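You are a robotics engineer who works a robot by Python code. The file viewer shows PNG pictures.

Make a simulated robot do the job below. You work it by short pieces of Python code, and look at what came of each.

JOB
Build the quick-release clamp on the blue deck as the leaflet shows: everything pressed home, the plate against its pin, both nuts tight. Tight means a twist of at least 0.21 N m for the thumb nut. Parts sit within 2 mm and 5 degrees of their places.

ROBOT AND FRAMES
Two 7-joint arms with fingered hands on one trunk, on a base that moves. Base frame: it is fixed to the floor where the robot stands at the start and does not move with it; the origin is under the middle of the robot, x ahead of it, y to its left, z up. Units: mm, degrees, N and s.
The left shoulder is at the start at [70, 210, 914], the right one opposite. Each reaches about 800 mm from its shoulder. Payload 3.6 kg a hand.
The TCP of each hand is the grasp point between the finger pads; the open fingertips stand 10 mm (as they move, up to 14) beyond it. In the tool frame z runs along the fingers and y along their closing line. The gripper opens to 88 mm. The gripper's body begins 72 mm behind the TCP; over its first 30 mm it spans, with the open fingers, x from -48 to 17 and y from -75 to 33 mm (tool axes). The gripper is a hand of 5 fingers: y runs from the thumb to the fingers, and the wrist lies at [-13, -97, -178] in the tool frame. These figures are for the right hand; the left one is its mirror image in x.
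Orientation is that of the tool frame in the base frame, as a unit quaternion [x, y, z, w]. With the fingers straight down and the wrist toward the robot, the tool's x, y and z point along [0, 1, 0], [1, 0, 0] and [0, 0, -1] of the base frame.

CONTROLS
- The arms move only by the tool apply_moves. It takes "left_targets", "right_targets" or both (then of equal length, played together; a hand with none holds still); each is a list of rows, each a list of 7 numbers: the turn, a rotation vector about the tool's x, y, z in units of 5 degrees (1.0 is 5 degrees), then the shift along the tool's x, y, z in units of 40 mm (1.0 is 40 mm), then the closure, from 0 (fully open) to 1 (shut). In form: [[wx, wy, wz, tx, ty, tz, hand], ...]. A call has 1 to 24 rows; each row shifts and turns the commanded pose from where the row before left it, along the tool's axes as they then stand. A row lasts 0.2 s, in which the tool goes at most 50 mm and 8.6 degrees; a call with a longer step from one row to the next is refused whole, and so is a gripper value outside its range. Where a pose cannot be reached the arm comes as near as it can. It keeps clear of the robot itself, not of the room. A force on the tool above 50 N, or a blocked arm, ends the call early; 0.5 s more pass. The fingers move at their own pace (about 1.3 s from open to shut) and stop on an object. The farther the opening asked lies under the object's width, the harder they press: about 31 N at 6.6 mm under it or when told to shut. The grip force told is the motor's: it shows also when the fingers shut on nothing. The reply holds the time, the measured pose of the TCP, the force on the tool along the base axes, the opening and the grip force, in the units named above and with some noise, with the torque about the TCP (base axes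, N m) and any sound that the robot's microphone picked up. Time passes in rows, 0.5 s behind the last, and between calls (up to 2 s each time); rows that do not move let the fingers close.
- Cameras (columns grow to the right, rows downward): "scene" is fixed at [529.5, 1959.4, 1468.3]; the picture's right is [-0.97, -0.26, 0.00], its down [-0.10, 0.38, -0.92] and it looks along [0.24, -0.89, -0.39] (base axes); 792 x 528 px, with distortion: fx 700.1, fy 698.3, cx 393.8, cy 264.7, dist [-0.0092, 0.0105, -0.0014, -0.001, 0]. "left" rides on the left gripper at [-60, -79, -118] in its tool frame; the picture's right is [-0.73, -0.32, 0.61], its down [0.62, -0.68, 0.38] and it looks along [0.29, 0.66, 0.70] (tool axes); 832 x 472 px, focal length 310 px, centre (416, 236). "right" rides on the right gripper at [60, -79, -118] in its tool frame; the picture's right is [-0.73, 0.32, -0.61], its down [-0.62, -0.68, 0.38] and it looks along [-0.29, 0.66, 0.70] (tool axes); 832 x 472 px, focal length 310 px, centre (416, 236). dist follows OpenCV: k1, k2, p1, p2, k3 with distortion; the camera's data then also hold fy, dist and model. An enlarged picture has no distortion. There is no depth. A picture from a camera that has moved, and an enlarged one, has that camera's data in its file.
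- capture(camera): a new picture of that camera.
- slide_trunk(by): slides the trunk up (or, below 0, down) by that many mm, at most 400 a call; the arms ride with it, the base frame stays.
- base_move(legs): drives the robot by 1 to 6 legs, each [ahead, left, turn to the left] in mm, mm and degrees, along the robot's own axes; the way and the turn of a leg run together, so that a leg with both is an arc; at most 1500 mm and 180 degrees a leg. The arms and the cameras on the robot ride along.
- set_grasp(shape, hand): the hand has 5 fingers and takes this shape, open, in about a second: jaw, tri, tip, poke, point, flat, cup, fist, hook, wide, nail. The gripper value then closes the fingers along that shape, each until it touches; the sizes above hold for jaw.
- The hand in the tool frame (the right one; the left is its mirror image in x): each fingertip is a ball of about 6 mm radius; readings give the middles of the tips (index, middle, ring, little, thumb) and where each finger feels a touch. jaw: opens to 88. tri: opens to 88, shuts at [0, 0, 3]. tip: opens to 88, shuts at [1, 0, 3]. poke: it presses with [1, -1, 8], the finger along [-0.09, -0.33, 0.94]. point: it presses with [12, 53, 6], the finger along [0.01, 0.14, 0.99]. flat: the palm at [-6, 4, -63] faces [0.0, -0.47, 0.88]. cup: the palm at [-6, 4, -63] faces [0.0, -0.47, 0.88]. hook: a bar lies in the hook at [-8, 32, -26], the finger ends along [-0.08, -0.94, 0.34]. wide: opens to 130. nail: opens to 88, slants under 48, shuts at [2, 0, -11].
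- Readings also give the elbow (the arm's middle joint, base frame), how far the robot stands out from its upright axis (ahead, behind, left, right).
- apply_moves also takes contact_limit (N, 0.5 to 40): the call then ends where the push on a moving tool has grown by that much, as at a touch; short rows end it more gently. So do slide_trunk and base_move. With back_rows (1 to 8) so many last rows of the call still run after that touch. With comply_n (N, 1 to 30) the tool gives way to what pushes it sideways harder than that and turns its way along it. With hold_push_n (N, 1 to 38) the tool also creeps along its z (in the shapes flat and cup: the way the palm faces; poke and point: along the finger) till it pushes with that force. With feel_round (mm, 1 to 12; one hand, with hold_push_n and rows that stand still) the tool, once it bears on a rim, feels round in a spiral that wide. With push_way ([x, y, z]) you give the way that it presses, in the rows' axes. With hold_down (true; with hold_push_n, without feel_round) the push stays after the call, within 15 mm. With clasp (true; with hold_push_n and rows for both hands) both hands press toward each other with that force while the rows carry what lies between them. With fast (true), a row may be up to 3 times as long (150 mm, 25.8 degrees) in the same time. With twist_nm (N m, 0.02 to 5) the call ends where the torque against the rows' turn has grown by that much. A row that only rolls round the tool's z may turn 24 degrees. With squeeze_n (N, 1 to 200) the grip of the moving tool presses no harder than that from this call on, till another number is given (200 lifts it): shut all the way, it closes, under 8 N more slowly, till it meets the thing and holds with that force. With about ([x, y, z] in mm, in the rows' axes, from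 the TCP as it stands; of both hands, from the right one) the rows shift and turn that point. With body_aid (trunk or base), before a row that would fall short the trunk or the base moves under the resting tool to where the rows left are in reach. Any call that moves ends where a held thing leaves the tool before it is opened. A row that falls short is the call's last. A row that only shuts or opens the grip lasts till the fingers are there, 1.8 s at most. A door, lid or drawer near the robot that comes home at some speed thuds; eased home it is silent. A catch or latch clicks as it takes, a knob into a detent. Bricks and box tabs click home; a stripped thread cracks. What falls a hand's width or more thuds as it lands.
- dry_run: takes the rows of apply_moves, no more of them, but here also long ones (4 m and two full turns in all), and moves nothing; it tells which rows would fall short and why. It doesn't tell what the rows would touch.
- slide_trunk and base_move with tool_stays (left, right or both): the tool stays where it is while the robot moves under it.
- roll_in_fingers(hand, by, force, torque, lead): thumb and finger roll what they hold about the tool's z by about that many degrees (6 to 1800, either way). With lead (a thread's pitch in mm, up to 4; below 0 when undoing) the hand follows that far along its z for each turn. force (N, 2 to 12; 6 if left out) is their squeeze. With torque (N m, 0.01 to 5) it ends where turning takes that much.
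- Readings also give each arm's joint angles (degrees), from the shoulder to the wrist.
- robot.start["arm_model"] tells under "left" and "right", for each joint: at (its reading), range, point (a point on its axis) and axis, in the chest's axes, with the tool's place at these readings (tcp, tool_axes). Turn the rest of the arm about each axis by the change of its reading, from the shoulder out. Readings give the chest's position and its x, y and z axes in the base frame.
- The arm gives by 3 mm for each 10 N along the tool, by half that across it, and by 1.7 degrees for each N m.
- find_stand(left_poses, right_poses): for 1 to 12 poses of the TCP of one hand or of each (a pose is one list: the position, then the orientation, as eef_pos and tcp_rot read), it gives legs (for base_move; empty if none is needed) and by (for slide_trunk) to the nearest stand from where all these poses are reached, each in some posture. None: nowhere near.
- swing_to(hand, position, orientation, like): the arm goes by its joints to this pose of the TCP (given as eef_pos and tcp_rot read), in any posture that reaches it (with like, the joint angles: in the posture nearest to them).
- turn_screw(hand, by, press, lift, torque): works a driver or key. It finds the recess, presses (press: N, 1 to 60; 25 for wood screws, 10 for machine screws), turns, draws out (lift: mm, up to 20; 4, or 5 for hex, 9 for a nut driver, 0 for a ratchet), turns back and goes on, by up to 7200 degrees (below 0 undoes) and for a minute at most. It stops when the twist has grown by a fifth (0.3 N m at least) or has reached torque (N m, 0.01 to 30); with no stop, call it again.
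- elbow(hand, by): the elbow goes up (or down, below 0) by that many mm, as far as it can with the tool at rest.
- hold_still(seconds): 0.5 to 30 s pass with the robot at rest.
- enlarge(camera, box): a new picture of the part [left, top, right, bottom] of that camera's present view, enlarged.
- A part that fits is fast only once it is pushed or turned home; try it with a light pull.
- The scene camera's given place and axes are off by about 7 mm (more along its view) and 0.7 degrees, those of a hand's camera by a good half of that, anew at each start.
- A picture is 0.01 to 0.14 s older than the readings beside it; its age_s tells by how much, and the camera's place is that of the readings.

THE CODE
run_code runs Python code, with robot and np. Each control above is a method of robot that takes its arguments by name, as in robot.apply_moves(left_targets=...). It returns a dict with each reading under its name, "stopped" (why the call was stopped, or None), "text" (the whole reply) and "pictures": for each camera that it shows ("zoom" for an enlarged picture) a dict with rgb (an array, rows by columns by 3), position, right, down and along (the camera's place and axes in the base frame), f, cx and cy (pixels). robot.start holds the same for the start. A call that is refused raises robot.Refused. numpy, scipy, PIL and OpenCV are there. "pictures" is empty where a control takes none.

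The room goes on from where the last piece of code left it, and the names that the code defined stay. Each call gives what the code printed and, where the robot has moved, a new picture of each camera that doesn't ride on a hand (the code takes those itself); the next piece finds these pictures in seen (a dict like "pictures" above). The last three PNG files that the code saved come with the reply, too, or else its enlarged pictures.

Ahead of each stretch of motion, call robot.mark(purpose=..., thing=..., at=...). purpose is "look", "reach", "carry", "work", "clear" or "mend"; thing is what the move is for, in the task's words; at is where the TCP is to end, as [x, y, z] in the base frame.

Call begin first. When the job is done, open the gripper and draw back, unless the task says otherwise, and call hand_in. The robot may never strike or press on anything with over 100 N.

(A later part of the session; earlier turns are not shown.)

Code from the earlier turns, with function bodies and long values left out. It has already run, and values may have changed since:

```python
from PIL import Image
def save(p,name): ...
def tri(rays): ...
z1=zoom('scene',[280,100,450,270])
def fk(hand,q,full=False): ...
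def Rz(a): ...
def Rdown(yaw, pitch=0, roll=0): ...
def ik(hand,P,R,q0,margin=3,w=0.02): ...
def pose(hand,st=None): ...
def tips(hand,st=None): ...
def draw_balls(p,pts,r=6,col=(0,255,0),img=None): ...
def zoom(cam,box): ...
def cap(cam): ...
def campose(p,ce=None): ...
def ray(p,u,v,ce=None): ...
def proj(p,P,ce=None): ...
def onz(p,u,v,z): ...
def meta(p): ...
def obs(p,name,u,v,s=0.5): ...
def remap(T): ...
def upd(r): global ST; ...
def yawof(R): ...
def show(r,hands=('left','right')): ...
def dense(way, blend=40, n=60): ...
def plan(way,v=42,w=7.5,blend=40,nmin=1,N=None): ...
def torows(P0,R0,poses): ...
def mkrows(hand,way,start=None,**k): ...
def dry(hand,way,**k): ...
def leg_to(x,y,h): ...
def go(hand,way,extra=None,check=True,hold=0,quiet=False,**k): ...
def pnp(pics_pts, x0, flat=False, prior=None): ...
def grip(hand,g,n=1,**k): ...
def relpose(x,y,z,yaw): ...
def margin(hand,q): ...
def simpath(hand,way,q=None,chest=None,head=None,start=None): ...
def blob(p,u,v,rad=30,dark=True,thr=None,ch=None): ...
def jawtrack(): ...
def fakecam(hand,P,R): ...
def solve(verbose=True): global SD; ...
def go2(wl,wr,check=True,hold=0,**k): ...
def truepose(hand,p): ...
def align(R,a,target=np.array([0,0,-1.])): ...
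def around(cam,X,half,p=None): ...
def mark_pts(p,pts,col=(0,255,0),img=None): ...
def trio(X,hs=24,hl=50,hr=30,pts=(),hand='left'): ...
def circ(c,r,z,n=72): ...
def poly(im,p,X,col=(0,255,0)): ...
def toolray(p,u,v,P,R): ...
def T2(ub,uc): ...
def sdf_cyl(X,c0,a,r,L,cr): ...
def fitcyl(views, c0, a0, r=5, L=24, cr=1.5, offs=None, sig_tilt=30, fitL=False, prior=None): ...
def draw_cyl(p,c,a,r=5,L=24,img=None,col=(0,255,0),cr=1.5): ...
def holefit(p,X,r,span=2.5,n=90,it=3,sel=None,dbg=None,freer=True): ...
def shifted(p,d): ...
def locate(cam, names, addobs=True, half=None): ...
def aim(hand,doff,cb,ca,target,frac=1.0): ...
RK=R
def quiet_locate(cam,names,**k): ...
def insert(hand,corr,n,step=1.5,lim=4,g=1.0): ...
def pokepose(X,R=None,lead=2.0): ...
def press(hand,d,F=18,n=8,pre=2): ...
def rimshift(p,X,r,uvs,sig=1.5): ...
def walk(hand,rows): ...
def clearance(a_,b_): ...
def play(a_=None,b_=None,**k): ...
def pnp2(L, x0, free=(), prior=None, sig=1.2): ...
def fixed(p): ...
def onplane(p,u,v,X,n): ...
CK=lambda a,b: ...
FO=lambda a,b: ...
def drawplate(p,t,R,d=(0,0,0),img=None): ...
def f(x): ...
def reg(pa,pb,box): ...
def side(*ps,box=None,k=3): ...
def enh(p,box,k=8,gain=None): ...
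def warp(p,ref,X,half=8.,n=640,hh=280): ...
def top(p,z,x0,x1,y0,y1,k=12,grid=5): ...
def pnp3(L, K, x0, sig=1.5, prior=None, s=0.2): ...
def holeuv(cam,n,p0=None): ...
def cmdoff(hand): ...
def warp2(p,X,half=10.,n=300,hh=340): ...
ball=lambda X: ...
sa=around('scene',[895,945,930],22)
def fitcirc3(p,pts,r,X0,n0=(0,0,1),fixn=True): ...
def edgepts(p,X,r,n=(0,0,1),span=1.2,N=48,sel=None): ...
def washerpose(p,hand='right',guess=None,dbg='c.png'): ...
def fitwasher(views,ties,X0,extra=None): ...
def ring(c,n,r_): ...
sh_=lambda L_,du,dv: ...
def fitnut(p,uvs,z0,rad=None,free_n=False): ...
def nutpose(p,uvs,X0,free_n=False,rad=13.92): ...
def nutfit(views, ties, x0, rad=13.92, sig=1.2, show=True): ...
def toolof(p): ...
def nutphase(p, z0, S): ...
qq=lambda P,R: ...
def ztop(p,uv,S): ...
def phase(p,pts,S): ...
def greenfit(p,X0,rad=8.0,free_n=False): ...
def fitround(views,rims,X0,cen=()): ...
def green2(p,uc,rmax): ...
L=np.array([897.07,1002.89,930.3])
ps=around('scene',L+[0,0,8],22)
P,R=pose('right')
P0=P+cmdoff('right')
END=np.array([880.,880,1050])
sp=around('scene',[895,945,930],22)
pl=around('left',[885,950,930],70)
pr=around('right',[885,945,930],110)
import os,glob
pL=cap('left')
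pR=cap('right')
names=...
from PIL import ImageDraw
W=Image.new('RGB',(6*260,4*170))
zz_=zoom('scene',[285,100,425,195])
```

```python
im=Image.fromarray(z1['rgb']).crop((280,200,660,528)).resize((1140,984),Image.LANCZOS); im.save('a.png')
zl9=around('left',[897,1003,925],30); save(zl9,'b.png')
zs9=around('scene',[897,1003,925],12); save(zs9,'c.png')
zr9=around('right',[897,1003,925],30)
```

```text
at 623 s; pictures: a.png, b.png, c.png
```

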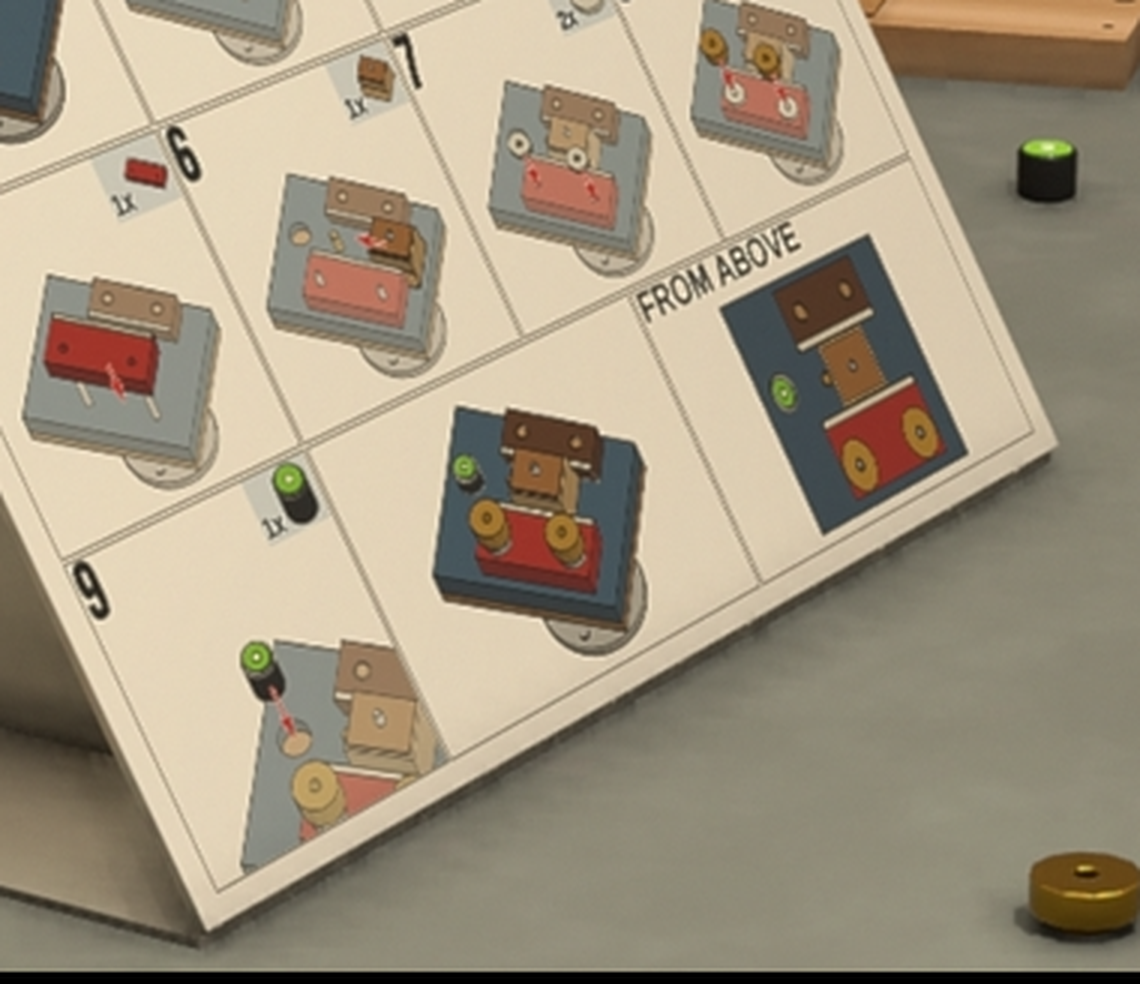

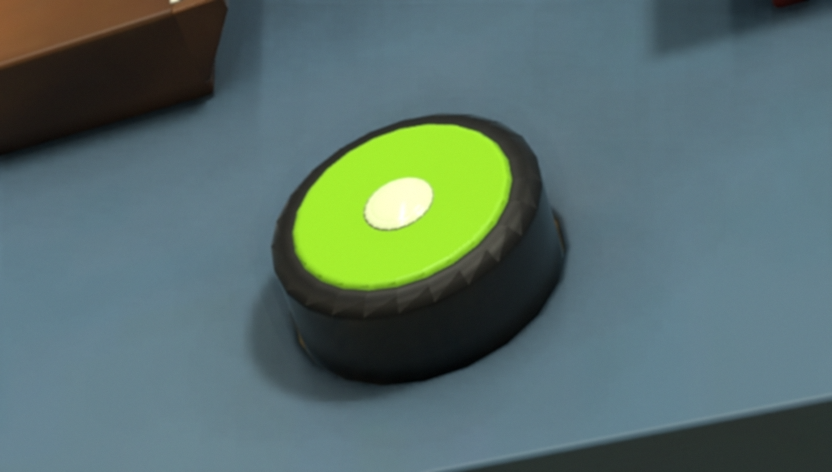

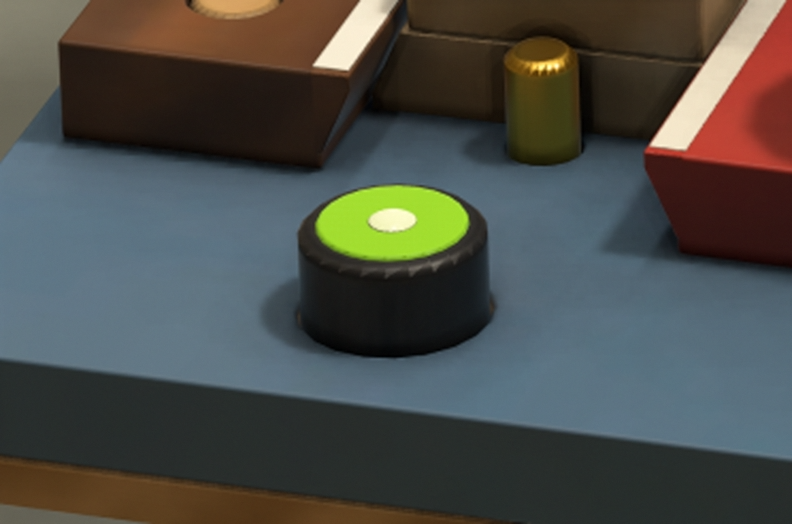

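```python
ps2=around('scene',L+[0,0,8],22)
def white(p,uc,rad=30):
    im=p['rgb'].astype(float); y0,x0=int(uc[1]),int(uc[0]); sub=im[y0-rad:y0+rad,x0-rad:x0+rad]
    m=(sub[...,2]>130)&(sub[...,0]>170); ys,xs=np.nonzero(m); return np.array([xs.mean()+x0-rad,ys.mean()+y0-rad])
u=white(ps2,(393,315),22); print('before (393,307) now',u,'drop mm',(u[1]-307)*.148/.9)
a=around('right',[894,962,927],22); save(a,'a.png')
b=around('left',[894,962,927],26); save(b,'b.png')
c=around('scene',[849,938,938],14); save(c,'c.png')
```

```text
before (393,307) now [392.9 312.7] drop mm 0.9340170940170935
at 623 s; pictures: a.png, b.png, c.png
```

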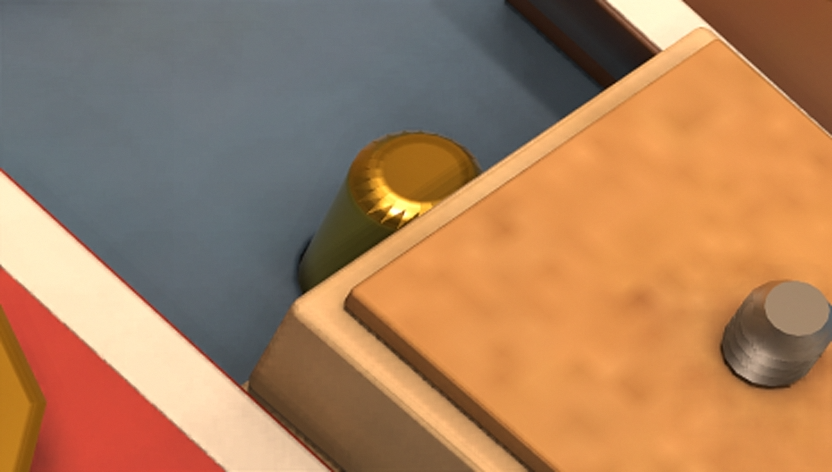

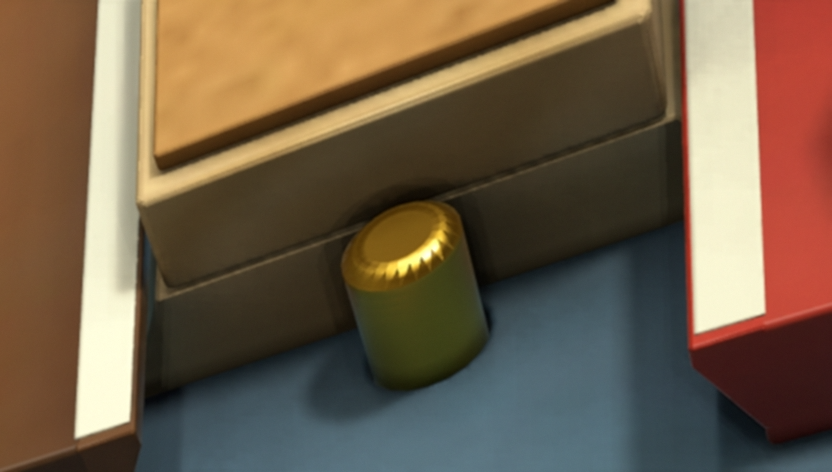

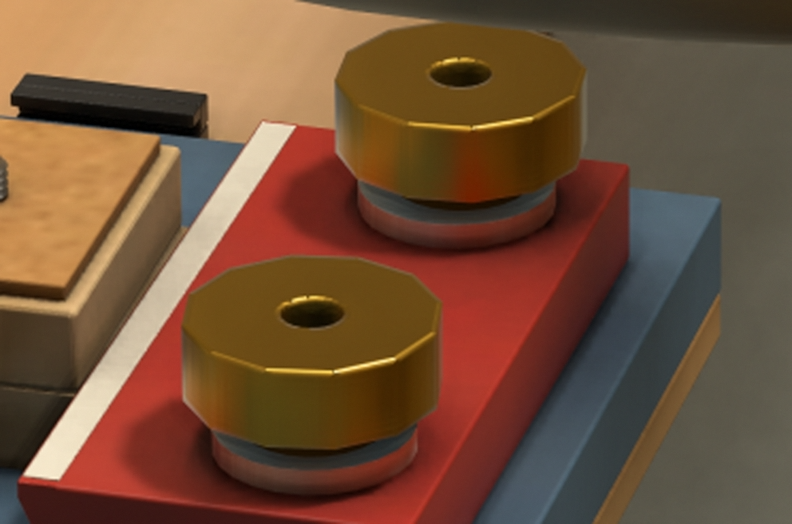

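```python
def frontedge(p,x):
    im=p['rgb'].astype(float); col=im[:,x-3:x+4].mean(1); g=(col[:,1]-col[:,2])/(col[:,1]+8); 
    ys=np.nonzero(g[270:400]>0.5)[0]+270; return ys.min(),ys.max()
for x in (345,355,365,375):
    print(x,'pressed',frontedge(ps,x),'now',frontedge(ps2,x))
print('deck edge shift',reg(ps,ps2,(100,400,250,480)),'pin',reg(ps,ps2,(490,225,525,280)))
W=Image.new('RGB',(1200,600))
for i,p_ in enumerate((ps,ps2)):
    W.paste(Image.fromarray(p_['rgb']).crop((300,250,500,450)).resize((600,600),Image.LANCZOS),(600*i,0))
W.save('a.png')
for n in ('la','lA','lB','lb','lc'): print(n,globals()[n]['cam'],proj(globals()[n],L))
```

```text
345 pressed (np.int64(302), np.int64(334)) now (np.int64(300), np.int64(334))
355 pressed (np.int64(296), np.int64(339)) now (np.int64(294), np.int64(339))
365 pressed (np.int64(292), np.int64(342)) now (np.int64(291), np.int64(341))
375 pressed (np.int64(304), np.int64(344)) now (np.int64(289), np.int64(343))
deck edge shift [ 0.1 -0.3] pin [ 1.5 -6.6]
la scene [399.6 305.6]
lA right [4589.2 3372. ]
lB right [  2.9 -62.7]
lb left [424.6 261.9]
lc right [399.1 253.1]
at 623 s; pictures: a.png
```

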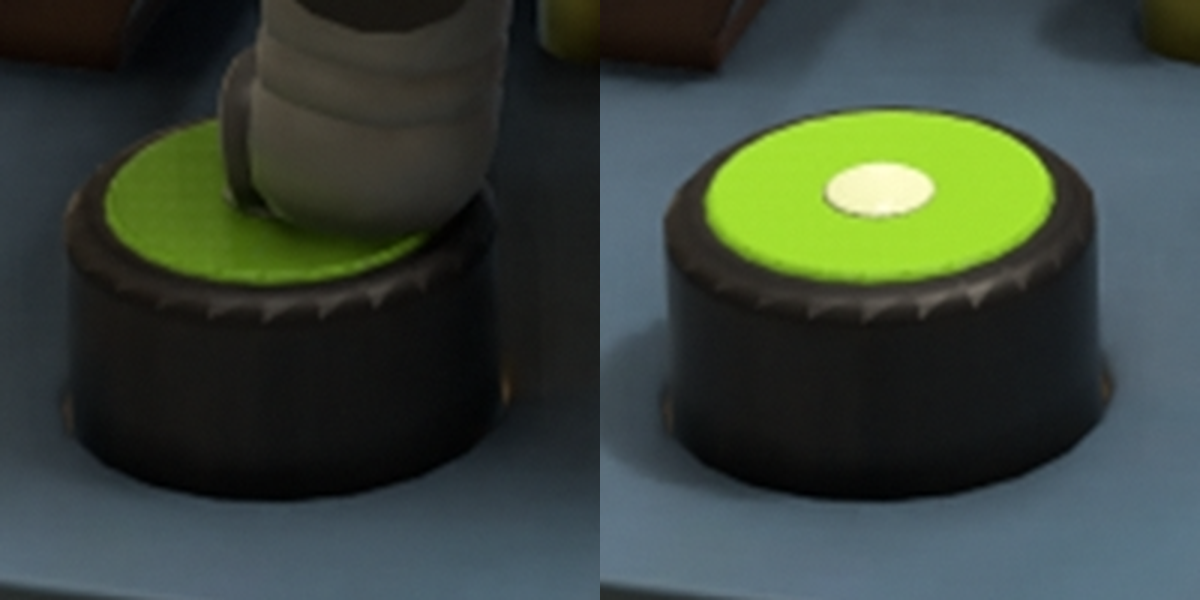

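```python
Pl,Rl=pose('left'); EL=Pl+[-15,35,45]
rows=mkrows('left',[(EL,Rl,0.0)],v=18)
d=robot.dry_run(left_targets=rows); print(d['text'][:200])
if d['text'].startswith('every row'):
    robot.mark(purpose='clear',thing='quick-release clamp',at=EL.tolist())
    r=play(rows,None)
robot.mark(purpose='clear',thing='quick-release clamp',at=pose('right')[0].tolist())
r=upd(robot.set_grasp(shape='jaw',hand='right')); show(r)
sp2=around('scene',[895,945,930],22)
for nm,b in (('plate',(380,130,430,185)),('pin',(320,300,390,340)),('fence',(170,300,220,340))):
    print(nm,np.array(reg(sa,sp2,b))*.148)
save(around('scene',[885,955,930],40),'a.png')
```

```text
every row is in reach
left fingertips at the last pose, as now bent (base frame): [[948.0, 1141.0, 1044.0], [958.0, 1150.0, 1044.0], [946.0, 1187.0, 1093.0], [952.0, 1194.0, 1099.0], [914.0, 1192.0, 1
t 624.9 stopped: None
  left [ 933.2 1168.8 1048.8] yaw -50.01 z [0.007, -0.008, -1.0] F [0.3, 0.6, -0.6] T [-0.02, 0.01, 0.03] gap 83.2 gf 0.1 q [114, 58, -115, 104, 108, -45, -12]
    left joints allow a turn about the tool's z of : [60.0, -140.0]
t 625.8 stopped: None
  left [ 933.5 1169.  1048.9] yaw -50.01 z [0.007, -0.008, -1.0] F [0.3, -0.3, 0.0] T [-0.03, 0.01, 0.02] gap 85.7 gf 0.1 q [114, 58, -115, 104, 108, -45, -12]
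  right [ 878.6  879.4 1050.8] yaw 14.41 z [0.293, 0.176, -0.94] F [0.6, -0.1, 0.1] T [-0.01, -0.02, 0.01] gap 79.2 gf 0.1 q [104, 53, -107, 140, 33, -66, 92]
plate [-0.4 -0. ]
pin [0. 0.]
fence [-0.  0.]
at 627 s; pictures: scene, a.png
```

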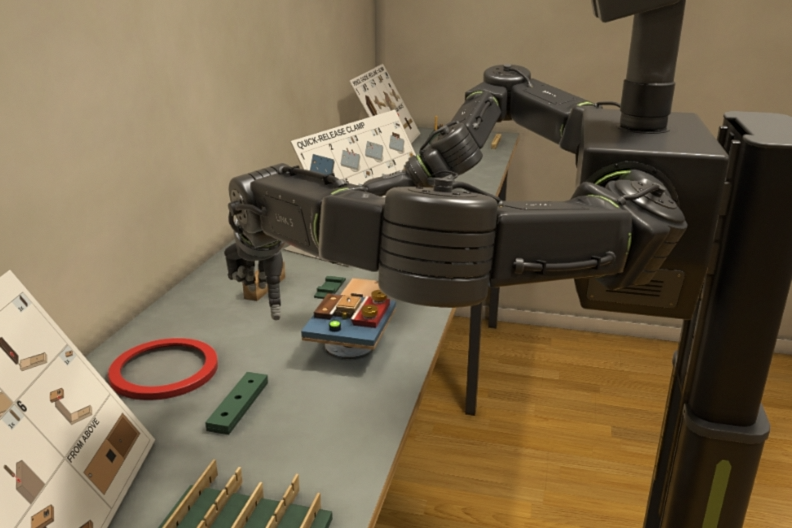

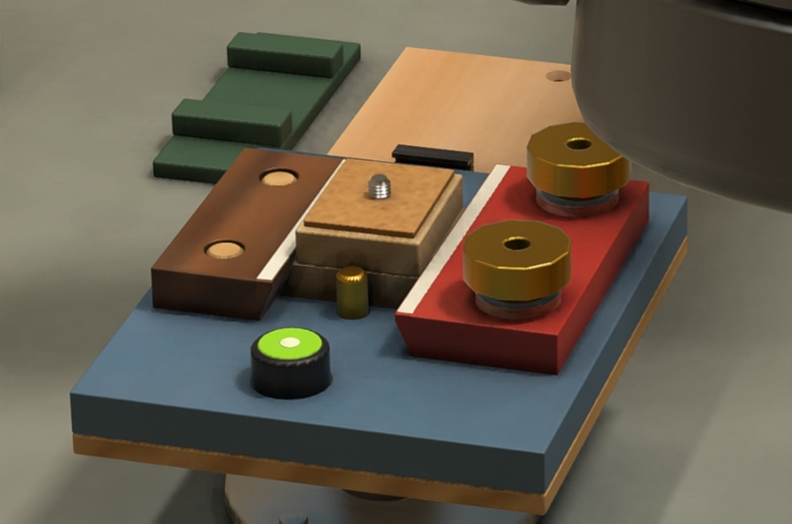

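Request:
hand_in()

```text
Handed in.
```

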